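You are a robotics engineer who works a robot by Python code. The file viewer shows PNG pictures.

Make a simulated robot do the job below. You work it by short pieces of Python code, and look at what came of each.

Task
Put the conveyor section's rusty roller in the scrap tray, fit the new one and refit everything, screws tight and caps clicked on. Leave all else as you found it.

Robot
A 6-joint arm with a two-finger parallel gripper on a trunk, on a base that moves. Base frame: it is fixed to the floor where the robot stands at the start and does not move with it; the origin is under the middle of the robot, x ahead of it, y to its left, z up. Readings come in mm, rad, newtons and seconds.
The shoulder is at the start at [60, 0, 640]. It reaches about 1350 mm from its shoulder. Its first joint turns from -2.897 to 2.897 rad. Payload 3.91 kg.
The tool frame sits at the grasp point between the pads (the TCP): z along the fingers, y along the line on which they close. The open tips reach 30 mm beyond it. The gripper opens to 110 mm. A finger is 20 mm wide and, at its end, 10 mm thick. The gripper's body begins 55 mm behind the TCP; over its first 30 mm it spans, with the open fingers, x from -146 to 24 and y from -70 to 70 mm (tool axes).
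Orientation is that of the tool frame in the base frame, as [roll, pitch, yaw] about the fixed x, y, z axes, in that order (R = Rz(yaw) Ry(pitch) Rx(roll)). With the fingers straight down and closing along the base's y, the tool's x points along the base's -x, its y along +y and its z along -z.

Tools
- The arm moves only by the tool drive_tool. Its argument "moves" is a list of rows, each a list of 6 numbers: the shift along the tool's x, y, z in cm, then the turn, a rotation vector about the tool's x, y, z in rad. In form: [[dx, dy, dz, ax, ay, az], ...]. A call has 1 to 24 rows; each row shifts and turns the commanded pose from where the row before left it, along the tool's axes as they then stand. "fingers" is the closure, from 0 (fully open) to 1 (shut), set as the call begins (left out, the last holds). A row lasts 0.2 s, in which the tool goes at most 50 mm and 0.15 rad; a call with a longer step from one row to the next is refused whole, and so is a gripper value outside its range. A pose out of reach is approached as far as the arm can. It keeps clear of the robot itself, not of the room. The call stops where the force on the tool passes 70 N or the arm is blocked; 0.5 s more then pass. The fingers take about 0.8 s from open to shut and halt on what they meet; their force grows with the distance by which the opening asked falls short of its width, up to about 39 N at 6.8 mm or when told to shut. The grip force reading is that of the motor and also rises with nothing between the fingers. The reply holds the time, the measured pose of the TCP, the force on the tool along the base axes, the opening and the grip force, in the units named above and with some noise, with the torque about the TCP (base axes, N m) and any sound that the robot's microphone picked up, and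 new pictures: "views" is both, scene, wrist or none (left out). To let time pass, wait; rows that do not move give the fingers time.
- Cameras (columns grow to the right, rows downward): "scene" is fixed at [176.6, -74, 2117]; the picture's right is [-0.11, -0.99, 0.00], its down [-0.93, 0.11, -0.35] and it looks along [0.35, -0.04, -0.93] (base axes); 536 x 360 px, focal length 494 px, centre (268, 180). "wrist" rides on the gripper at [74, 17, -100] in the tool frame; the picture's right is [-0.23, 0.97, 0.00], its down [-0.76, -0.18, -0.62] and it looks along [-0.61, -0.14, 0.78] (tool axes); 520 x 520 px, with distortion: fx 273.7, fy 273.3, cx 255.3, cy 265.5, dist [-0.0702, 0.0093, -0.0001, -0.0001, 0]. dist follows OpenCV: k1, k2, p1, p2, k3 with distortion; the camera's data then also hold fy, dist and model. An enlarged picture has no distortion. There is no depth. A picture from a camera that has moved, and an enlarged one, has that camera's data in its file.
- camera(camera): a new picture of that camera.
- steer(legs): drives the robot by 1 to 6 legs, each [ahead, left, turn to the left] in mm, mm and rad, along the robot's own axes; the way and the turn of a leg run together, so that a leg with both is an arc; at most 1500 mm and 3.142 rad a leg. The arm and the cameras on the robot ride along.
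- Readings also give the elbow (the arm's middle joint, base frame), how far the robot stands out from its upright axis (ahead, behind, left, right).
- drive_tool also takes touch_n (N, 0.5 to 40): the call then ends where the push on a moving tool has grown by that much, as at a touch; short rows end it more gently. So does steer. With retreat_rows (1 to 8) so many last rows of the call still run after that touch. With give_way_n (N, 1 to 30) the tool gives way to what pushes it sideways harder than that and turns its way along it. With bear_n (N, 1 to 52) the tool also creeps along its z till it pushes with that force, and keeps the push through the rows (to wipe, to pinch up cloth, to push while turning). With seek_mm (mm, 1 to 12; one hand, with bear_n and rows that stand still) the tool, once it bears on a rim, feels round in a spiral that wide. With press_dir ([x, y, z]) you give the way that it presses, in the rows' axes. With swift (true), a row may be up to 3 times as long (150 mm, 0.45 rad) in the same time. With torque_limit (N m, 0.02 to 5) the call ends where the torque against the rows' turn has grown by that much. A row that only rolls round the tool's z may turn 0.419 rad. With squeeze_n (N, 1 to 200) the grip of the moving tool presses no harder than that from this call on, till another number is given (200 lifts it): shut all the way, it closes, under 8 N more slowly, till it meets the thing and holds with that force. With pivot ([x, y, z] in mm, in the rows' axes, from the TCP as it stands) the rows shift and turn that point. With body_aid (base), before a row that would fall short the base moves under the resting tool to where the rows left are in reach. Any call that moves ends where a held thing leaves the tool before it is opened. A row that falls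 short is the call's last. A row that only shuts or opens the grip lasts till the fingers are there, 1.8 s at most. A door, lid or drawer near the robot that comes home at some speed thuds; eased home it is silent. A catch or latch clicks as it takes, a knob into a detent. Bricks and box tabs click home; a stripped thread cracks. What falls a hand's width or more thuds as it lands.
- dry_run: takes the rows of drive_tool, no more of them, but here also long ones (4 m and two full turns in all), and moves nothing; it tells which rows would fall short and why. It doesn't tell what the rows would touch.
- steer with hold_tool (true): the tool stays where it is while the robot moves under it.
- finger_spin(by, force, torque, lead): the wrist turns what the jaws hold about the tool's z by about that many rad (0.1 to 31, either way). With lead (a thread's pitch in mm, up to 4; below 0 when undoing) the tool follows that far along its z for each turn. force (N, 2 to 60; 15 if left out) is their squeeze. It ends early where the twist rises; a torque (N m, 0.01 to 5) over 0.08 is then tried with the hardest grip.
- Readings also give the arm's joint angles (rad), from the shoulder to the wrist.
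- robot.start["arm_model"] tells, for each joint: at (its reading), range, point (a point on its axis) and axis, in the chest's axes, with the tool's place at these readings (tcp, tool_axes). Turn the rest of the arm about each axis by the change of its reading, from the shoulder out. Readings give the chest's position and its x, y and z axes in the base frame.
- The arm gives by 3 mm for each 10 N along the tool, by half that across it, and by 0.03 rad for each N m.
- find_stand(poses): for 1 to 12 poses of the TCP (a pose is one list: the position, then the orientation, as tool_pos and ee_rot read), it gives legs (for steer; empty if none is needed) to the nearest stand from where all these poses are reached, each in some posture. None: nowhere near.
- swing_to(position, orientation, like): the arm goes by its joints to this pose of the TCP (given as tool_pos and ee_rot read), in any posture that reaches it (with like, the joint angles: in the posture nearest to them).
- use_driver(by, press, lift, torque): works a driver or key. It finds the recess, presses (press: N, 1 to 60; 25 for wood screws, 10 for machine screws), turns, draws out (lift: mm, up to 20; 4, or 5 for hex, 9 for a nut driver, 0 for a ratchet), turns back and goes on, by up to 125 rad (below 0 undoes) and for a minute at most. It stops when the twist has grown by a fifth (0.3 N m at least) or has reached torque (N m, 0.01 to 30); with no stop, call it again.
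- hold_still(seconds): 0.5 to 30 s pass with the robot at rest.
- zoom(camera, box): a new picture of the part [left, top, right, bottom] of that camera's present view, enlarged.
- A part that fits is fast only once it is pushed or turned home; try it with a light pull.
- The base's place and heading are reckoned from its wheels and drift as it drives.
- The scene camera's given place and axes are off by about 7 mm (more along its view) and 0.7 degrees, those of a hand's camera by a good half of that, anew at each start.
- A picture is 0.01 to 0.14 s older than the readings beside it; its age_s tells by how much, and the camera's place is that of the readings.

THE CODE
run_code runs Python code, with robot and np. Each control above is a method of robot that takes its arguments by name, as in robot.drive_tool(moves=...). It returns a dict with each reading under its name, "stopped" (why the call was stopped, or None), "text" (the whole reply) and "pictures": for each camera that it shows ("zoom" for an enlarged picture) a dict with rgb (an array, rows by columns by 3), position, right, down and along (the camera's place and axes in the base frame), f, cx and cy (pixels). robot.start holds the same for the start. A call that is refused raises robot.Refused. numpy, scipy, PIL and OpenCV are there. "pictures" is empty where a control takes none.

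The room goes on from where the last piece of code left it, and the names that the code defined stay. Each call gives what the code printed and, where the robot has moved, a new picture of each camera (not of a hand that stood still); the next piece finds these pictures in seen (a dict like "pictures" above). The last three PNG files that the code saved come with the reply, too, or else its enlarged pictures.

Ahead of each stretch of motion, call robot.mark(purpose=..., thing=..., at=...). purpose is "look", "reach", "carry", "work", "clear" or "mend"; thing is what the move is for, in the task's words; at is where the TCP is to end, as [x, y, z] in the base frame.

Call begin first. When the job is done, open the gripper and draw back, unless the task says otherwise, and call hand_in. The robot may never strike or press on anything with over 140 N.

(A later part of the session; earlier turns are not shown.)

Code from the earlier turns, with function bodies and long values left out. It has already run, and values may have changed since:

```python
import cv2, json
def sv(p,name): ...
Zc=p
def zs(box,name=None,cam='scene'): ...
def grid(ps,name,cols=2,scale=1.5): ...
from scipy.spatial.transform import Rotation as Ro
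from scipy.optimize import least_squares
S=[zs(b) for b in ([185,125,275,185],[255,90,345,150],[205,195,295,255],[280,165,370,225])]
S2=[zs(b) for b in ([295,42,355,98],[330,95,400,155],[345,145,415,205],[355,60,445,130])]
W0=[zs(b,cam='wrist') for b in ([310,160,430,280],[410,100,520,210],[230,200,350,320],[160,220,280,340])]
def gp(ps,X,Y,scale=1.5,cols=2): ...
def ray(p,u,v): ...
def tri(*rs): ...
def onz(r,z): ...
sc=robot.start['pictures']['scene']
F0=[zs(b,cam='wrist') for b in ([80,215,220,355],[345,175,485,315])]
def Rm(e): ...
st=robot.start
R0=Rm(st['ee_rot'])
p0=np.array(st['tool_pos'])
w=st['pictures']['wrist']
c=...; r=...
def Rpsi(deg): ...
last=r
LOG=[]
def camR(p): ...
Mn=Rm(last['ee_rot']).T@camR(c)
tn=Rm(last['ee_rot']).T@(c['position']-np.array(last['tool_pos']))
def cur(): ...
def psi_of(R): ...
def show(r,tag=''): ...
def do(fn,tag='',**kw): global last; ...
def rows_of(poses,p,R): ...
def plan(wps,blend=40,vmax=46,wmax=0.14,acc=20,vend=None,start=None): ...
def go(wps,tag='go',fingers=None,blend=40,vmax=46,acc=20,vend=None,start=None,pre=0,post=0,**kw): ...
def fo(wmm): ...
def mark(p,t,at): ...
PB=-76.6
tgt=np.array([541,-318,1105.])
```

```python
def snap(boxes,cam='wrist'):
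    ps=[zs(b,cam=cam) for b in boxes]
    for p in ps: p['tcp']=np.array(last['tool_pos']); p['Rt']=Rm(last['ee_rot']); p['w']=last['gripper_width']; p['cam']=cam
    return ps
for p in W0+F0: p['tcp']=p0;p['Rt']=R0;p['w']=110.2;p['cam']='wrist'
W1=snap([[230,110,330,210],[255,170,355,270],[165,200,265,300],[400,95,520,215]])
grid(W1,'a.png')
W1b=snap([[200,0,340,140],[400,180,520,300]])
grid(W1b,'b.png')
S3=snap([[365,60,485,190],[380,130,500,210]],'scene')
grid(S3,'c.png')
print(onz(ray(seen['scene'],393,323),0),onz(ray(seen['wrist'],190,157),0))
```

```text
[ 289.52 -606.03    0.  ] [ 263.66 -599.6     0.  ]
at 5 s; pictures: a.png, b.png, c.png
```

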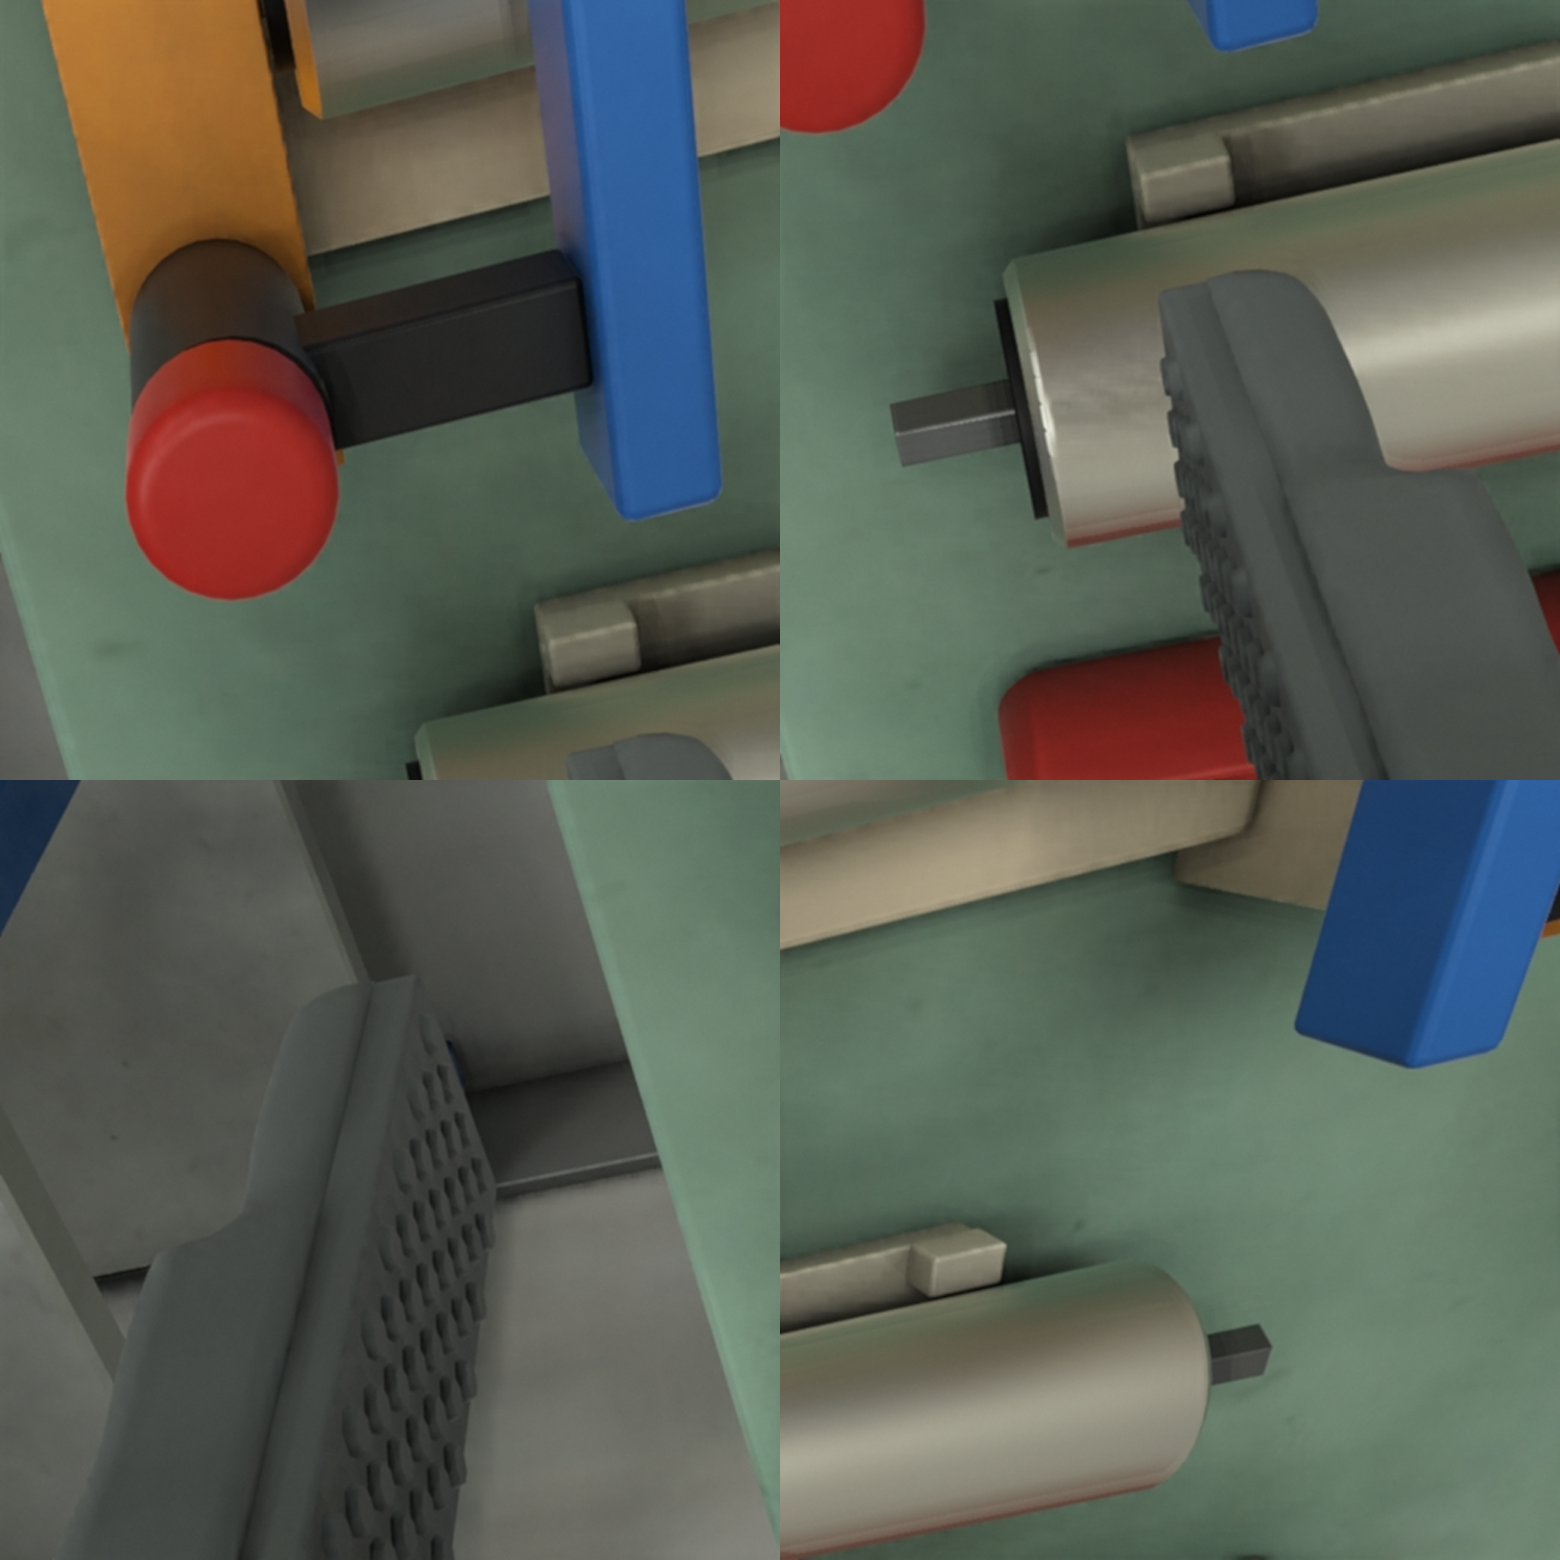

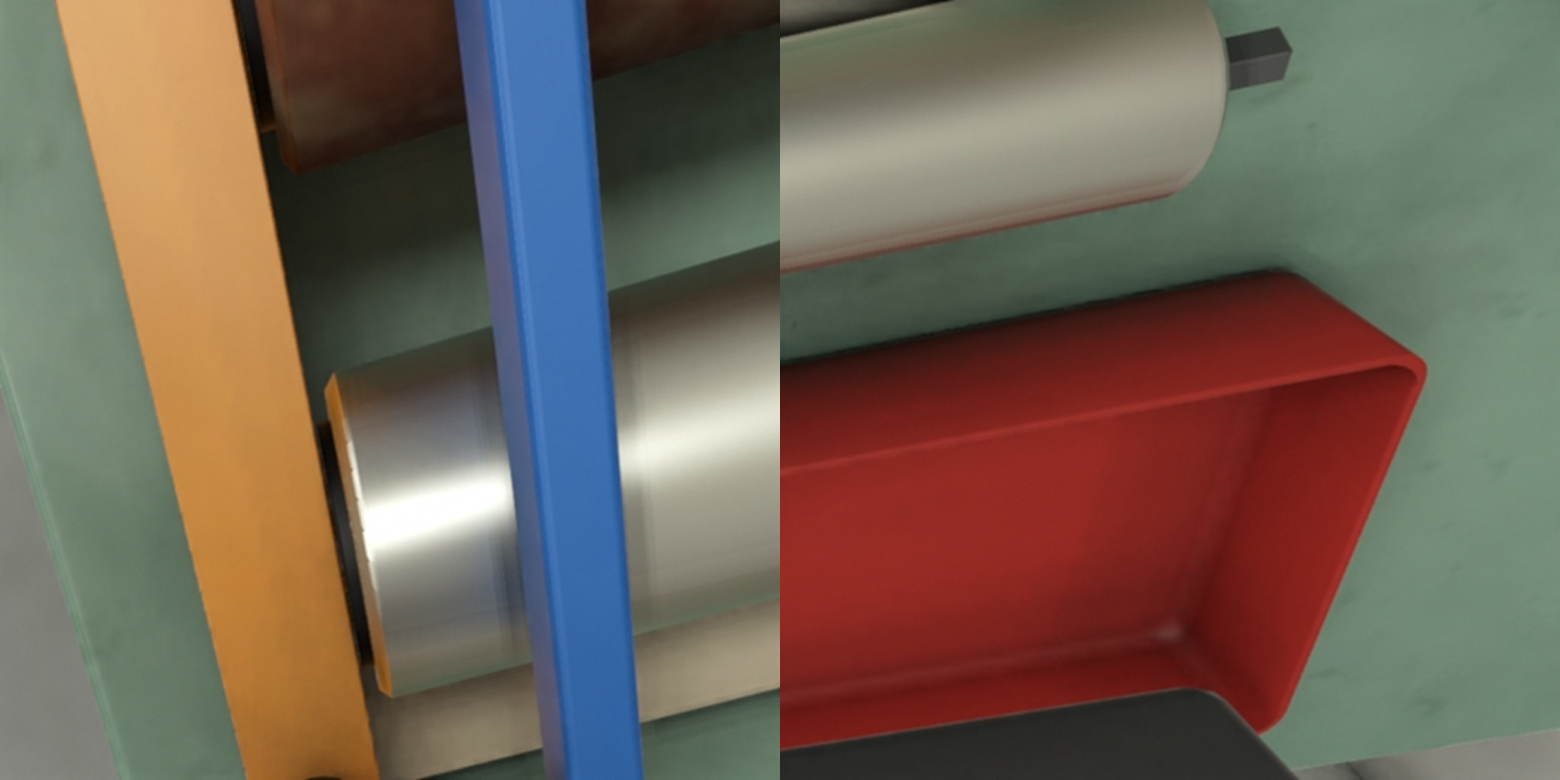

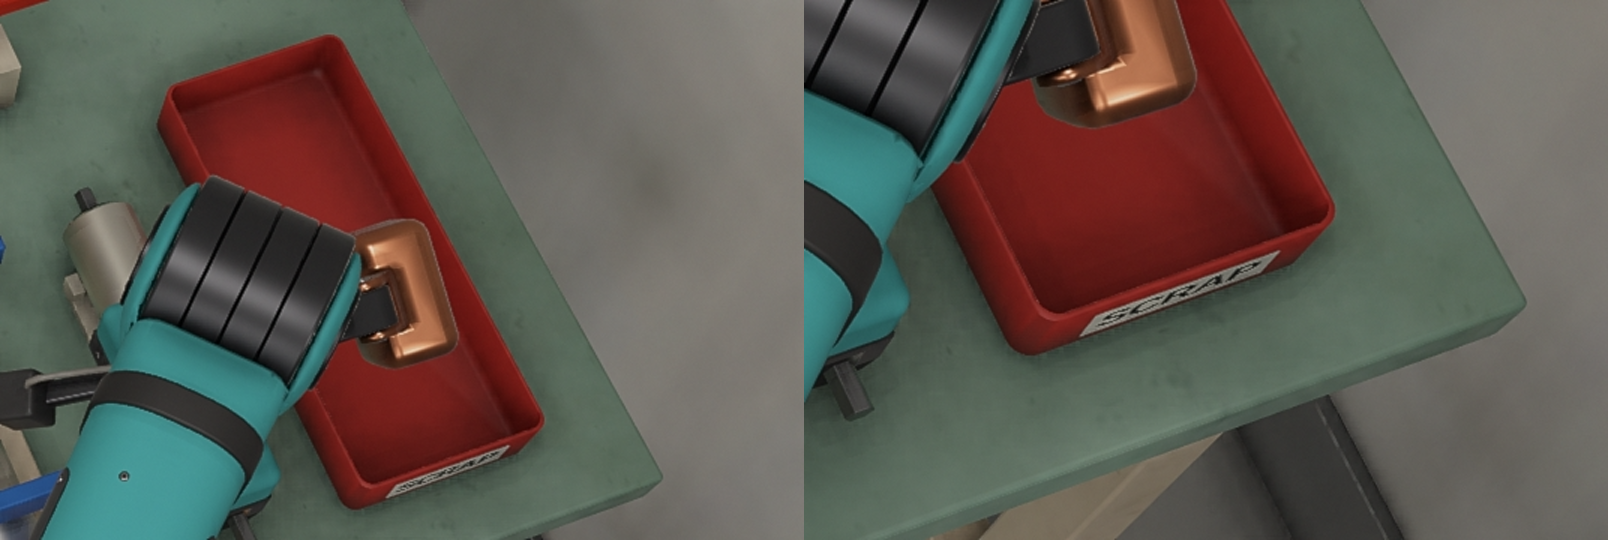

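```python
OBS=[]
def ob(name,ps,X,Y,sig=2.0,scale=1.5):
    p,u,v=gp(ps,X,Y,scale); OBS.append((name,p,u,v,sig))
for p in S+S2+Zc*0 if False else S+S2: p['cam']='scene'
def camcorr(p,cal):
    Rc=camR(p); U,_,Vt=np.linalg.svd(Rc); Rc=U@Vt; o=np.array(p['position'],float)
    k=cal[6:12] if np.linalg.norm(o-sc['position'])<1 else cal[0:6]
    return o+Rc@k[3:6],Rc@Ro.from_rotvec(k[0:3]).as_matrix()
def toolof(p):
    Rc=camR(p); U,_,Vt=np.linalg.svd(Rc); Rc=U@Vt
    Rt=Rc@Mn.T; return np.array(p['position'])-Rt@tn,Rt
def proj(p,X,cal=None):
    o,Rc=camcorr(p,CAL if cal is None else cal); q=(np.atleast_2d(X)-o)@Rc
    x=q[:,0]/q[:,2];y=q[:,1]/q[:,2]
    if 'dist' in p:
        r2=x*x+y*y;g=1+p['dist'][0]*r2+p['dist'][1]*r2*r2;x=x*g;y=y*g
    out=np.c_[p['cx']+p['f']*x,p['cy']+p.get('fy',p['f'])*y]
    return out[0] if np.ndim(X)==1 else out
def cray(p,u,v):
    o,d=ray(p,u,v); o2,R2=camcorr(p,CAL); Rc=camR(p)
    d=R2@np.linalg.solve(Rc,d); return o2,d/np.linalg.norm(d)
U_,_,V_=np.linalg.svd(Mn); Mn=U_@V_
ob('capNR',S,1471,753);ob('capFR',S,1344,101);ob('capFL',S,121,129);ob('capNL',S,230,872);ob('scrN',S,916,1003);ob('scrF',S,655,43)
ob('capNR',W0,373,547,3);ob('capNR',W1,233,498);ob('scrN',W0,1292,471)
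ob('gNR',S,1457,603);ob('gNR',W0,297,693,3);ob('gNR',W1,672,508,3)
ob('gFR',S,1460,250);ob('gFR',W1,1456,1055,3)
ob('axN',S2,476,957,3);ob('axN',W0,263,957,3);ob('axN',W1,897,434,3)
ob('axF',S2,1055,100,3);ob('axF',W1,1263,1350,4)
ob('botNR',S,1473,921);ob('botNR',W0,90,220)
ob('barNRo',S,1519,836);ob('barNRo',W0,168,372)
ob('barNRi',W0,200,460);ob('barNRi',W1,344,462)
for n,ps,X,Y in (('f+-',F0,488,124),('f--',F0,557,260),('f++',F0,885,135),('f-+',F0,882,290),('f++',W1,1160,293),('f+-',W1,414,976),('f--',W1,498,1190)): ob(n,ps,X,Y,2.5)
PAR=dict(cx=633,cy=-143,th=13.4,hu=125,hv=155,zcap=1019,zscr=970,fa=9.3,fb=0,fz=30)
def CW(u,v,z,P=None):
    P=P or PAR;a=np.radians(P['th']);return np.array([P['cx']+u*np.cos(a)-v*np.sin(a),P['cy']+u*np.sin(a)+v*np.cos(a),z],float)
def WC(X,P=None):
    P=P or PAR;a=np.radians(P['th']);d=np.array(X,float)-[P['cx'],P['cy'],0];return np.array([d[0]*np.cos(a)+d[1]*np.sin(a),-d[0]*np.sin(a)+d[1]*np.cos(a),d[2]])
def model(n,p,P):
    if n[0]=='f' and n[1] in '+-':
        t,Rt=toolof(p); return t+Rt@np.array([P['fa']*(1 if n[1]=='+' else -1),(p['w']/2+P['fb'])*(1 if n[2]=='+' else -1),P['fz']])
    if n[:3] in('cap','pst') : return CW(P['hu']*(1 if n[3]=='F' else -1),P['hv']*(1 if n[4]=='L' else -1),P['zcap' if n[:3]=='cap' else 'zpst'],P)
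    if n[:3]=='scr': return CW(P['hu']*(1 if n[3]=='F' else -1),0,P['zscr'],P)
    return None
CAL=np.zeros(12);FREE={}
PRI=dict(fa=(9.5,0.5),fb=(0,0.5),fz=(30,0.3))
def ba(verbose=True):
    global CAL
    keys=list(PAR); names=sorted({o[0] for o in OBS if model(o[0],o[1],PAR) is None})
    for n in names:
        if n not in FREE: FREE[n]=tri(*[cray(p,u,v) for m,p,u,v,s in OBS if m==n])[0]
    x0=np.r_[CAL,[PAR[k] for k in keys],np.ravel([FREE[n] for n in names])]
    def res(x):
        cal=x[:12];P=dict(zip(keys,x[12:12+len(keys)]));F=dict(zip(names,x[12+len(keys):].reshape(-1,3)));r=[]
        for n,p,u,v,s in OBS:
            X=F[n] if n in F else model(n,p,P); r+=list((proj(p,X,cal)-[u,v])/s)
        r+=list(cal/np.array([.007]*3+[4]*3+[.012]*3+[7,7,12]))
        r+=[(P[k]-m)/s for k,(m,s) in PRI.items()]
        return np.array(r)
    sol=least_squares(res,x0,x_scale='jac',loss='soft_l1');x=sol.x
    sd=np.sqrt(np.diag(np.linalg.pinv(sol.jac.T@sol.jac)))
    CAL=x[:12].copy();PAR.update(zip(keys,x[12:12+len(keys)]));FREE.update(zip(names,x[12+len(keys):].reshape(-1,3)))
    print('wrist',CAL[:3]*1000,CAL[3:6],'sd',sd[:3]*1000,sd[3:6]);print('scene',CAL[6:9]*1000,CAL[9:])
    print({k:(round(float(PAR[k]),2),round(float(s),2)) for k,s in zip(keys,sd[12:])})
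    r=res(x)
    if verbose:
        for n in names: print(n,WC(FREE[n]))
    print('big res',[(o[0],i,np.round(r[2*i:2*i+2]*o[4],1).tolist()) for i,o in enumerate(OBS) if np.abs(r[2*i:2*i+2]).max()>1.3],'rms',np.sqrt(np.mean(r[:2*len(OBS)]**2)))
ba()
print(CW(-PAR['hu'],-PAR['hv'],PAR['zcap']), toolof(W1[0])[0], last['tool_pos'])
```

```text
wrist [ 5.71 10.43  3.28] [-7.82 -2.01 -5.44] sd [6.4  3.83 3.4 ] [0.69 1.03 1.35]
scene [ -6.77 -10.79  -3.23] [-0.64  6.86  3.49]
{'cx': (623.26, 1.67), 'cy': (-128.33, 1.49), 'th': (13.74, 0.31), 'hu': (125.34, 1.19), 'hv': (155.13, 1.32), 'zcap': (1002.92, 2.28), 'zscr': (948.81, 2.49), 'fa': (9.52, 0.21), 'fb': (0.72, 0.36), 'fz': (30.0, 0.3)}
axF [ 133.   -263.83  896.42]
axN [-132.49 -264.7   893.3 ]
barNRi [-113.45 -174.59  942.77]
barNRo [-136.44 -174.81  942.68]
botNR [-136.35 -174.25  865.71]
gFR [  79.72 -174.61  981.38]
gNR [ -78.81 -174.62  982.42]
big res [('capNR', 6, [5.2, -3.9]), ('f-+', 28, [-0.5, 3.4]), ('f+-', 30, [4.6, -0.1])] rms 0.5024432266561659
[ 538.37 -308.8  1002.92] [ 538.85 -316.4  1105.95] [539.0, -317.1, 1106.0]
at 5 s; pictures: none, as the robot has not moved
```

```python
Rt=Rm(last['ee_rot']);w=seen['wrist'];print(Rt.T@(w['position']-np.array(last['tool_pos'])),tn,Ro.from_matrix((Rt.T@camR(w))@Mn.T).as_rotvec()*1000)
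PB=PAR['th']-90
tgt=CW(-PAR['hu'],-PAR['hv'],1045)
go([(tgt,Rpsi(PB))],vend=10); print(tgt,PB)
W2=snap([[205,155,325,275],[200,0,380,160],[290,130,390,230],[380,60,520,220]])
grid(W2,'a.png')
Rt=Rm(last['ee_rot']);w=W2[0];print(Rt.T@(w['position']-np.array(last['tool_pos'])),tn,Ro.from_matrix((Rt.T@camR(w))@Mn.T).as_rotvec()*1000)
```

```text
[  73.27   18.25 -100.14] [  72.71   17.92 -100.14] [2.14 1.28 1.37]
go t 6.5 pos [538.9, -309.4, 1046.4] psi -76.41 tilt [-6. -7.] F [0.7, -0.7, -0.5] T [0.0, -0.01, -0.02] w 46.2 0.0 stop None ["joints allow a turn about the tool's z of: [2.094, -3.665]"]
[ 538.37 -308.8  1045.  ] -76.25590581460514
[ 72.75  16.75 -98.99] [  72.71   17.92 -100.14] [1.14 2.46 2.27]
at 6 s; pictures: scene, wrist, a.png
```

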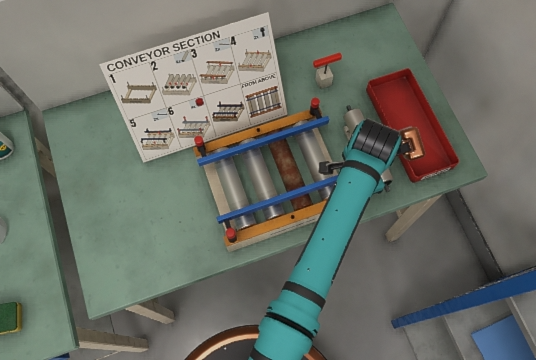

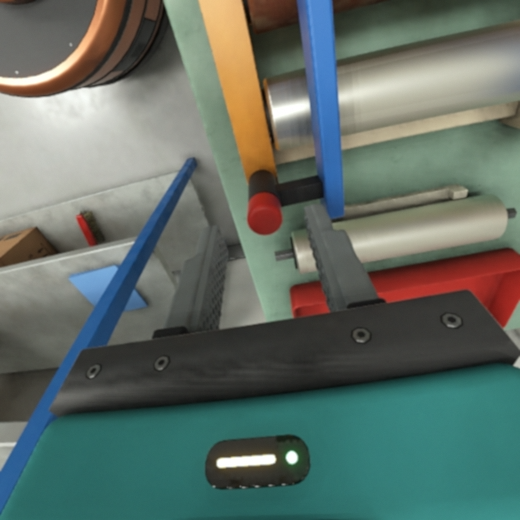

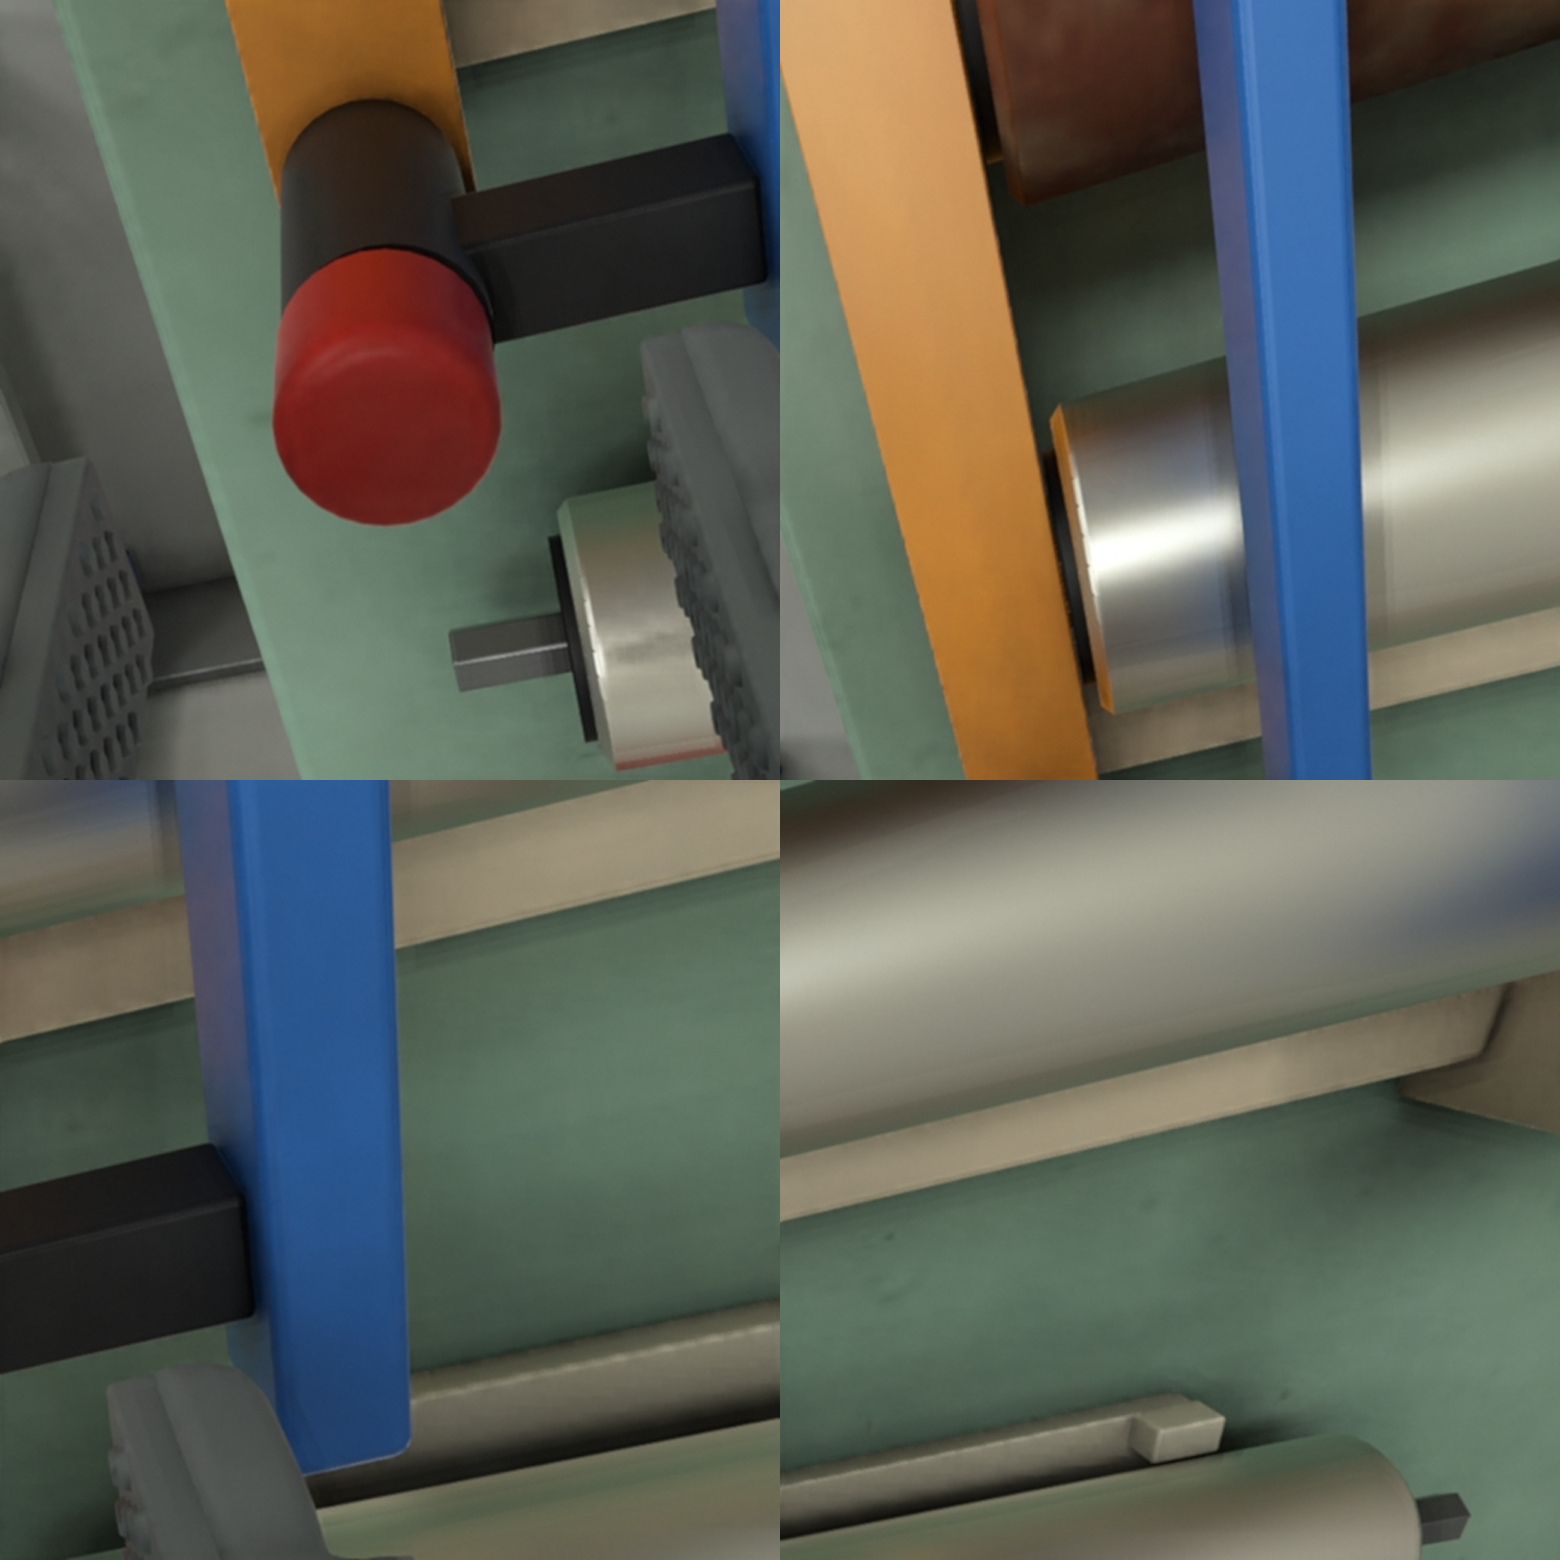

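```python
ob('capNR',W2,386,436);ob('gNR',W2,350,1455,3);ob('axN',W2,455,662,3);ob('axF',W2,1461,1514,4)
ob('crN',W1,1146,174);ob('crF',W1,1003,1245);ob('crF',W2,1223,1418);ob('crF',S2,1018,288,3)
OBS[:]=[o for o in OBS if o[0]!='crN']
ob('armNR',W1,582,281);ob('armNR',W2,243,1196);ob('armNR',W2,760,180);
ob('armNR2',W1,591,385);ob('armNR2',W2,253,1313)
ob('botFRi',W1,1178,880,3);ob('botFRi',W2,1401,1099,3)
ba()
t,Rt=toolof(W2[0]);print(t,psi_of(Rt),Rt[:2,2]*1000, CW(-PAR['hu'],-PAR['hv'],PAR['zcap']))
def cyl(c,r,z0,z1,n=60):
    a=np.linspace(0,2*np.pi,n); return [np.c_[c[0]+r*np.cos(a),c[1]+r*np.sin(a),np.full(n,z)] for z in (z0,z1)]
def overlay(p,curves,scale=1.5,col=(255,255,0)):
    im=cv2.resize(p['rgb'],None,fx=scale,fy=scale,interpolation=cv2.INTER_CUBIC).copy()
    for cv in curves:
        q=(proj(p,np.array(cv))+0.5)*scale-0.5
        cv2.polylines(im,[np.round(q*16).astype(np.int32)],False,col,1,cv2.LINE_AA,4)
    return im
cc=CW(-PAR['hu'],-PAR['hv'],0);zc=PAR['zcap']
cur_=cyl(cc,11,zc-2,zc-16)+cyl(cc,11,zc-60,zc-60)+cyl(cc,9,zc,zc)
grid([overlay(p,cur_) for p in (W2[0],W1[0],W0[0],S[3])],'a.png',scale=1)
```

```text
wrist [-2.51 10.28 -1.4 ] [-7.6  -3.3  -5.83] sd [3.61 2.95 3.16] [0.56 0.63 1.46]
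scene [-7.78 -8.81 -8.92] [-1.08  6.65 12.01]
{'cx': (621.09, 1.58), 'cy': (-129.9, 1.41), 'th': (14.05, 0.32), 'hu': (124.12, 1.08), 'hv': (153.7, 1.19), 'zcap': (1004.9, 1.51), 'zscr': (950.28, 1.73), 'fa': (9.67, 0.22), 'fb': (0.79, 0.39), 'fz': (29.98, 0.3)}
armNR [ -85.1  -147.42  981.86]
armNR2 [ -84.98 -158.66  980.7 ]
axF [ 132.77 -263.15  896.73]
axN [-131.74 -262.87  896.91]
barNRi [-112.29 -173.27  944.68]
barNRo [-135.01 -173.66  944.48]
botFRi [ 117.62 -176.14  858.73]
botNR [-134.82 -173.53  868.23]
crF [  83.55 -233.67  880.87]
gFR [  79.49 -173.22  982.43]
gNR [ -77.91 -173.06  983.76]
big res [('capNR', 6, [6.0, -2.5]), ('capNR', 7, [-0.5, 4.3]), ('f-+', 28, [-1.1, 6.3]), ('armNR', 39, [-3.3, 0.6]), ('botFRi', 44, [-1.3, 3.9]), ('botFRi', 45, [1.4, -4.9])] rms 0.6662365265245828
[ 537.41 -309.44 1045.1 ] -76.54061746382348 [-7.89 -4.52] [ 538.   -309.13 1004.9 ]
at 6 s; pictures: a.png
```

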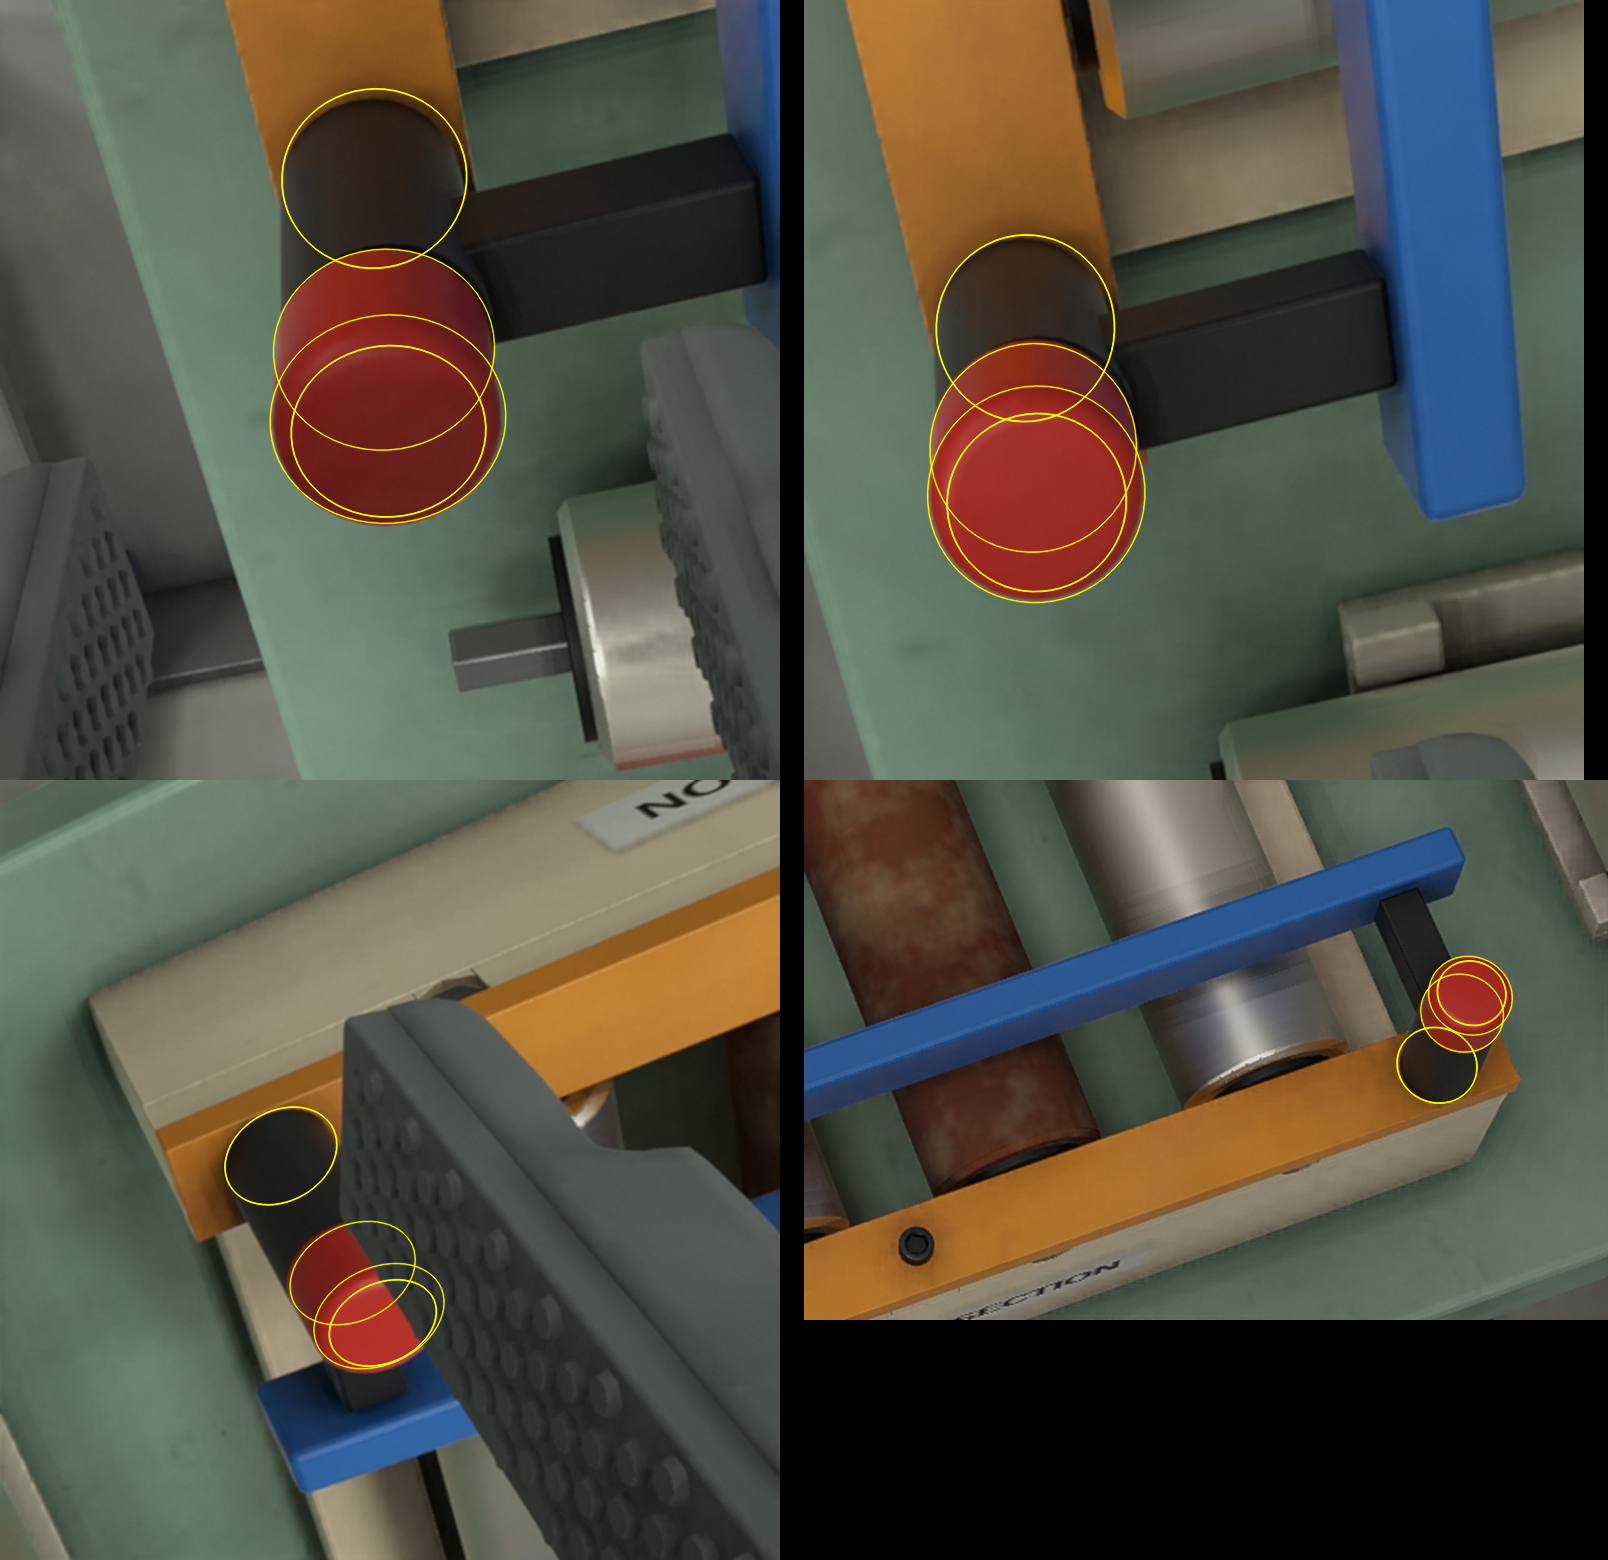

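```python
for p in (seen['wrist'],W2[0],W2[3],robot.camera(camera='wrist')['pictures']['wrist']):
    t,Rt=toolof(p);print(t,psi_of(Rt),Rt[:2,2]*1000)
ZT=866.
for n,(u,v,z) in dict(tNL=(90,316,ZT),tFL=(45,110,ZT),tFR=(392,3,ZT),tNR=(486,176,ZT),sBL=(143,163,ZT),sBR=(287,114,ZT),sTL=(99,64,ZT+265),sTR=(270,12,ZT+265)).items():
    print(n,WC(onz(cray(sc,u,v),z)))
for n,(X,Y,z) in dict(keybase=(356,452,ZT),keybase2=(466,414,ZT),keybase3=(311,352,ZT)).items():
    print(n,WC(onz(cray(*gp(S2,X,Y)),z)))
S4=snap([[40,100,240,330],[70,220,220,330]],'scene');grid(S4,'a.png')
```

```text
[ 537.41 -309.44 1045.1 ] -76.54061746382348 [-7.89 -4.52]
[ 537.41 -309.44 1045.1 ] -76.54061746382348 [-7.89 -4.52]
[ 537.41 -309.44 1045.1 ] -76.54061746382348 [-7.89 -4.52]
[ 537.41 -309.44 1045.1 ] -76.54061746382348 [-7.89 -4.52]
tNL [-168.73  539.23  866.  ]
tFL [428.1  533.64 866.  ]
tFR [ 429.4  -541.71  866.  ]
tNR [-174.05 -537.25  866.  ]
sBL [176.33 314.91 866.  ]
sBR [ 181.96 -103.72  866.  ]
sTL [ 322.42  314.42 1131.  ]
sTR [ 324.17 -105.02 1131.  ]
keybase [ 224.93 -221.46  866.  ]
keybase2 [ 225.71 -257.06  866.  ]
keybase3 [ 261.34 -221.66  866.  ]
at 6 s; pictures: a.png
```

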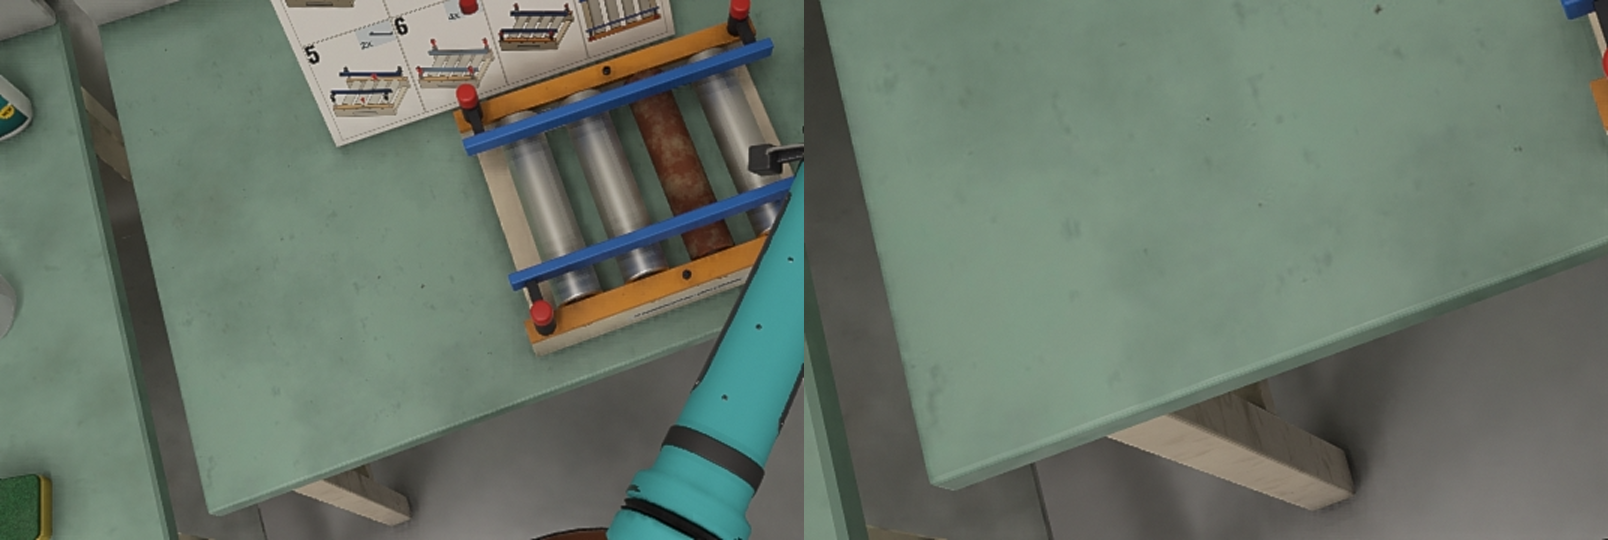

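```python
def cur():
    return toolof(robot.camera(camera='wrist')['pictures']['wrist'])
def where(tag=''):
    t,Rt=cur();print(tag,'settled',t,'uvz',WC(t),'psi %.2f'%psi_of(Rt),'tilt',Rt[:2,2]*1000);return t,Rt
PB=-76.2;RB=Rpsi(PB)
tgt=np.array([538.0,-309.1,1023])
mark('reach','cap (near right)',tgt)
go([(tgt,RB)],vend=8,acc=12,fingers=fo(36)); where()
W3=snap([[195,165,335,305]]);
do(robot.drive_tool,'grip',moves=[[0]*6],fingers=1.0); where()
W3+=snap([[195,165,335,305]]); grid(W3,'a.png')
```

```text
go t 7.5 pos [539.6, -307.8, 1023.9] psi -76.01 tilt [4. 3.] F [-0.2, 0.0, 0.1] T [0.0, -0.01, 0.01] w 36.1 0.2 stop None ["joints allow a turn about the tool's z of: [2.094, -3.665]"]
 settled [ 539.36 -306.98 1023.33] uvz [-122.27 -151.94 1023.33] psi -76.17 tilt [1.86 3.05]
grip t 8.0 pos [538.0, -308.5, 1022.8] psi -76.01 tilt [4. 3.] F [-2.51, 0.56, 0.66] T [-0.01, 0.04, 0.0] w 20.9 38.7 stop None ["joints allow a turn about the tool's z of: [2.094, -3.665]"]
 settled [ 536.9  -307.27 1024.47] uvz [-124.74 -151.62 1024.47] psi -76.18 tilt [1.22 5.18]
at 8 s; pictures: scene, wrist, a.png
```

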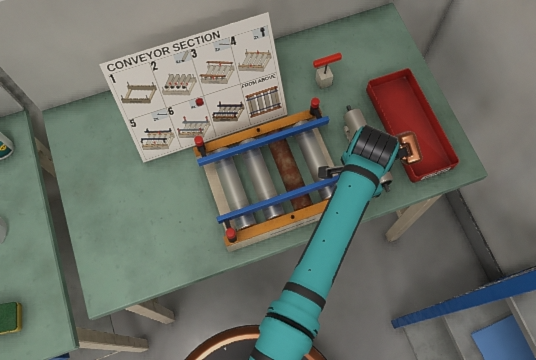

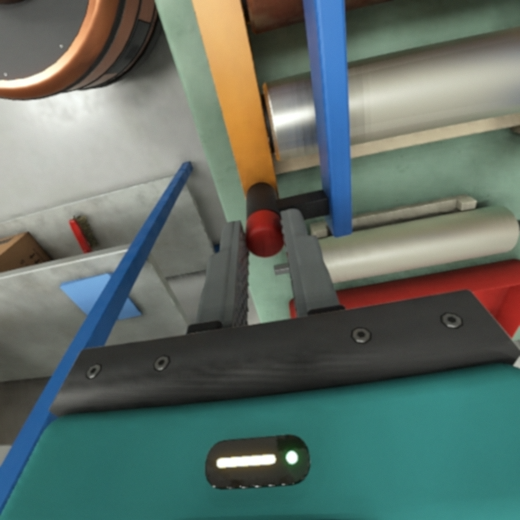

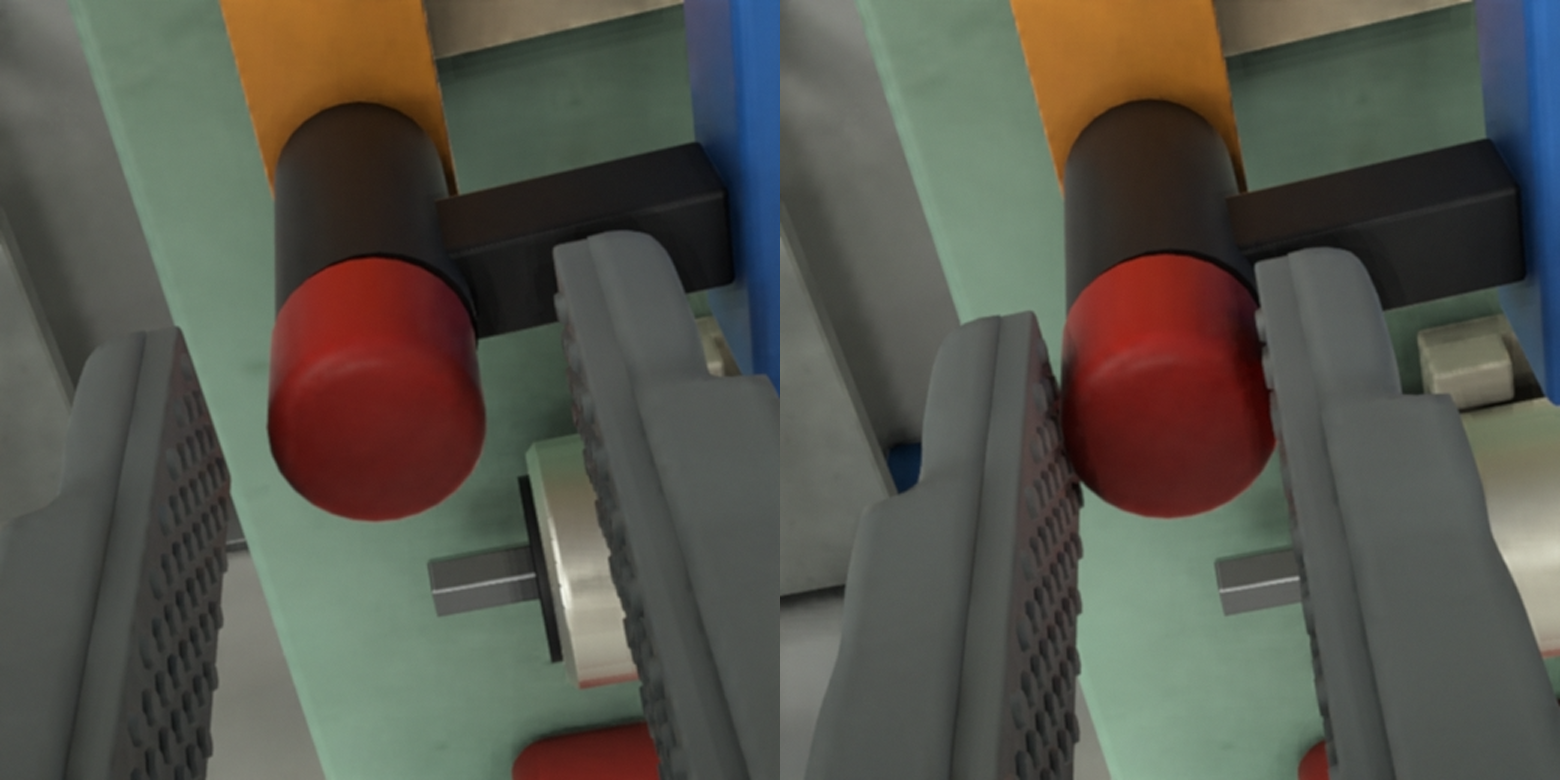

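```python
AM=robot.start['arm_model']
def FK(q,r=None):
    p=np.array(AM['tcp'],float);R=np.array(AM['tool_axes'],float).T
    U,_,V=np.linalg.svd(R);R=U@V
    for i in range(6,-1,-1):
        ax=np.array(AM['axis'][i],float)
        if not ax.any(): continue
        Q=Ro.from_rotvec(ax/np.linalg.norm(ax)*(q[i]-AM['at'][i])).as_matrix();o=np.array(AM['point'][i])
        p=o+Q@(p-o);R=Q@R
    C=np.array(robot.start['chest axes']).T
    return np.array(robot.start['chest position'])+C@p,C@R
cams=[W1[0],W2[0],W3[0],W3[1]]
for (tag,kw,r),cp in zip(LOG,cams):
    p,R=FK(r['joint angles']);t,Rt=toolof(cp);Rr=Rm(r['ee_rot'])
    print(r['joint angles'],r['chest position'],r['robot x, y, heading']);print('   read-FK',np.array(r['tool_pos'])-p,Ro.from_matrix(Rr@R.T).as_rotvec()*1000,'cam-FK',t-p,Ro.from_matrix(Rt@R.T).as_rotvec()*1000,'FK',p,R[:2,2]*1000)
```

```text
[0.586, -0.031, 0.0, 1.541, 0.003, 1.625, 0.749] [60.8, -1.0, 640.2] [1.9, -2.7, 0.003]
   read-FK [ 2.4  -0.6  -3.19] [3.14 2.9  1.31] cam-FK [ 2.25  0.09 -3.25] [ 3.89  5.28 -0.05] FK [ 536.6  -316.5  1109.19] [ 7.13 -1.1 ]
[0.571, -0.047, 0.0, 1.669, -0.007, 1.522, 0.764] [60.8, -0.9, 640.2] [1.9, -2.7, 0.003]
   read-FK [ 3.66 -1.55 -1.93] [-2.1   0.38  1.11] cam-FK [ 2.17 -1.58 -3.23] [ 0.01  2.06 -1.19] FK [ 535.24 -307.85 1048.33] [-5.83 -4.53]
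[0.574, -0.049, 0.0, 1.712, 0.005, 1.473, 0.754] [60.8, -0.9, 640.2] [1.9, -2.7, 0.003]
   read-FK [ 3.34 -0.18 -1.95] [1.85 3.4  1.95] cam-FK [ 3.1   0.64 -2.53] [ 1.87  5.52 -0.96] FK [ 536.26 -307.62 1025.85] [7.37 1.19]
[0.576, -0.049, 0.0, 1.712, 0.005, 1.475, 0.752] [60.5, -0.9, 640.2] [1.8, -2.7, 0.003]
   read-FK [ 2.7  -0.15 -3.05] [0.78 1.72 1.94] cam-FK [ 1.59  1.08 -1.38] [ 2.92  4.48 -1.01] FK [ 535.3  -308.35 1025.85] [5.7  2.26]
at 8 s; pictures: none, as the robot has not moved
```

```python
def FKfull(r):
    q=r['joint angles'];T=np.eye(4);T[:3,:3]=np.array(r['chest axes']).T;U,_,V=np.linalg.svd(T[:3,:3]);T[:3,:3]=U@V;T[:3,3]=r['chest position']
    frames=[(T[:3,:3].copy(),T[:3,3].copy())]
    for i in range(7):
        ax=np.array(AM['axis'][i],float)
        if not ax.any(): continue
        Q=Ro.from_rotvec(ax/np.linalg.norm(ax)*(q[i]-AM['at'][i])).as_matrix();o=np.array(AM['point'][i],float)
        A=np.eye(4);A[:3,:3]=Q;A[:3,3]=o-Q@o;T=T@A
        frames.append((T[:3,:3].copy(),T[:3,:3]@o+T[:3,3]))
    R=np.array(AM['tool_axes'],float).T;U,_,V=np.linalg.svd(R);R=T[:3,:3]@U@V;p=T[:3,:3]@np.array(AM['tcp'])+T[:3,3]
    J=[]
    for Ri,o in frames:
        for k in range(3):
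            J.append(np.r_[np.cross(Ri[:,k],p-o),Ri[:,k]*1000]*0.002); J.append(np.r_[Ri[:,k]*2.0,0,0,0])
    return p,R,np.array(J).T
DATA=[]
def addread(r,cp=None):
    p,R,J=FKfull(r)
    e=np.r_[np.array(r['tool_pos'])-p,Ro.from_matrix(Rm(r['ee_rot'])@R.T).as_rotvec()*1000]
    ec=None
    if cp is not None:
        t,Rt=toolof(cp);ec=np.r_[t-p,Ro.from_matrix(Rt@R.T).as_rotvec()*1000]
    DATA.append((J,R,e,ec,np.linalg.norm(r['ft_force'])))
KE=None
def fitK():
    global KE
    A=[];b=[];sg=np.array([.6,.6,.6,1.5,1.5,1.5])
    for J,R,e,ec,f in DATA:
        if f>8: continue
        A.append(np.c_[J,np.zeros((6,6))]/sg[:,None]);b.append(e/sg)
        if ec is not None:
            Bm=np.zeros((6,6));Bm[:3,:3]=R*1.5;Bm[3:,3:]=R*3
            A.append(np.c_[J,Bm]/sg[:,None]);b.append(ec/sg)
    A=np.vstack(A);b=np.concatenate(b);x=np.linalg.solve(A.T@A+np.eye(A.shape[1]),A.T@b);KE=x[:-6]
    return (A@x-b).reshape(-1,6)*sg
def fused(r):
    p,R,J=FKfull(r);e=J@KE
    return p+e[:3],Ro.from_rotvec(e[3:]/1000).as_matrix()@R
st0={k:v for k,v in robot.start.items() if k!='pictures'}
addread(st0,robot.start['pictures']['wrist'])
for (tag,kw,r_),cp in zip(LOG,cams): addread(r_,cp)
print(fitK().std(0))
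for p in W0+F0: p['rd']=st0
for ps,k in ((W1+W1b,0),(W2,1),(W3[:1],2),(W3[1:],3)):
    for p in ps: p['rd']=LOG[k][2]
def snap(boxes,cam='wrist'):
    ps=[zs(b,cam=cam) for b in boxes]
    for p in ps:
        p['w']=last['gripper_width'];p['cam']=cam
        if cam=='wrist': p['rd']=LOG[-1][2]
    return ps
def ptool(p):
    if p.get('_k') is not KE: p['_k']=KE;p['_t']=fused(p['rd'])
    return p['_t']
def camcorr(p,cal):
    if 'rd' in p:
        t,Rt=ptool(p);Rc=Rt@Mn;o=t+Rt@tn;k=cal[:6]
    else:
        Rc=camR(p); U,_,Vt=np.linalg.svd(Rc); Rc=U@Vt; o=np.array(p['position'],float)
        k=cal[6:12] if np.linalg.norm(o-sc['position'])<1 else cal[0:6]
    return o+Rc@k[3:6],Rc@Ro.from_rotvec(k[0:3]).as_matrix()
_model=model
def model(n,p,P):
    if n[0]=='f' and n[1] in '+-':
        t,Rt=ptool(p); return t+Rt@np.array([P['fa']*(1 if n[1]=='+' else -1),(p['w']/2+P['fb'])*(1 if n[2]=='+' else -1),P['fz']])
    return _model(n,p,P)
CMD=[np.array([541,-309.4,1021.9]),None]
def do(fn,tag='',**kw):
    global last
    r=fn(**kw); last=r; LOG.append((tag,kw,{k:v for k,v in r.items() if k!='pictures'}))
    addread(r,robot.camera(camera='wrist')['pictures']['wrist']);fitK();show(r,tag); return r
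def cur(): return fused(last)
def show(r,tag=''):
    t,R=fused(r);a=np.radians(PAR['th']);Q=np.array([[np.cos(a),np.sin(a),0],[-np.sin(a),np.cos(a),0],[0,0,1]])
    print(tag,'t',r['clock'],'xyz',t.round(1),'uv',WC(t)[:2].round(1),'psi %.2f'%psi_of(R),'tilt_uv',np.round((Q@R[:,2])[:2]*1000,0),'Fuvz',(Q@r.get('mean force',r['ft_force'])).round(1),'Tuvz',(Q@r['torque']).round(2),'w',r['gripper_width'],r['grip_force'],'stop',r['stopped'],
          [l for l in r['text'].split('\n') if not any(l.startswith(k) for k in ('clock','tool_pos','ee_rot','ft_force','mean force','torque:','gripper_width','grip_force','joint angles','elbow','robot x','stands out','chest','joints allow'))])
for l in LOG: show(l[2])
GR={}
GR['capNR']=LOG[-1][2]
mark('work','cap (near right)',[538,-308.5,1047])
do(robot.drive_tool,'pull',moves=[[0,0,-0.3,0,0,0]]*8,touch_n=35)
W4=snap([[195,165,335,305]]);grid(W3[1:]+W4,'a.png')
```

```text
[0.42 0.74 0.54 1.61 1.28 0.69]
 t 5.2 xyz [ 539.6 -317.2 1106.4] uv [-124.5 -161.9] psi -76.43 tilt_uv [ 4. -1.] Fuvz [ 0.1  0.5 -0.5] Tuvz [ 0.02 -0.03 -0.03] w 46.2 0.0 stop None []
 t 6.5 xyz [ 538.3 -308.3 1045.8] uv [-123.7 -153. ] psi -76.41 tilt_uv [-9. -1.] Fuvz [ 0.5 -0.8 -0.5] Tuvz [-0.   -0.01 -0.02] w 46.2 0.0 stop None []
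 t 7.5 xyz [ 539.3 -308.1 1023.3] uv [-122.6 -153. ] psi -76.05 tilt_uv [5. 1.] Fuvz [-0.2  0.   0.1] Tuvz [-0.   -0.01  0.01] w 36.1 0.2 stop None []
 t 8.0 xyz [ 537.9 -308.8 1023.6] uv [-124.2 -153.4] psi -76.06 tilt_uv [4. 2.] Fuvz [-2.3  1.2  0.7] Tuvz [0.   0.04 0.  ] w 20.9 38.7 stop None []
pull t 10.1 xyz [ 538.4 -308.9 1047.9] uv [-123.6 -153.6] psi -76.04 tilt_uv [5. 1.] Fuvz [0.5 0.4 0.8] Tuvz [0.01 0.02 0.01] w 20.9 39.4 stop None ['heard: pop']
at 10 s; pictures: scene, wrist, a.png
```

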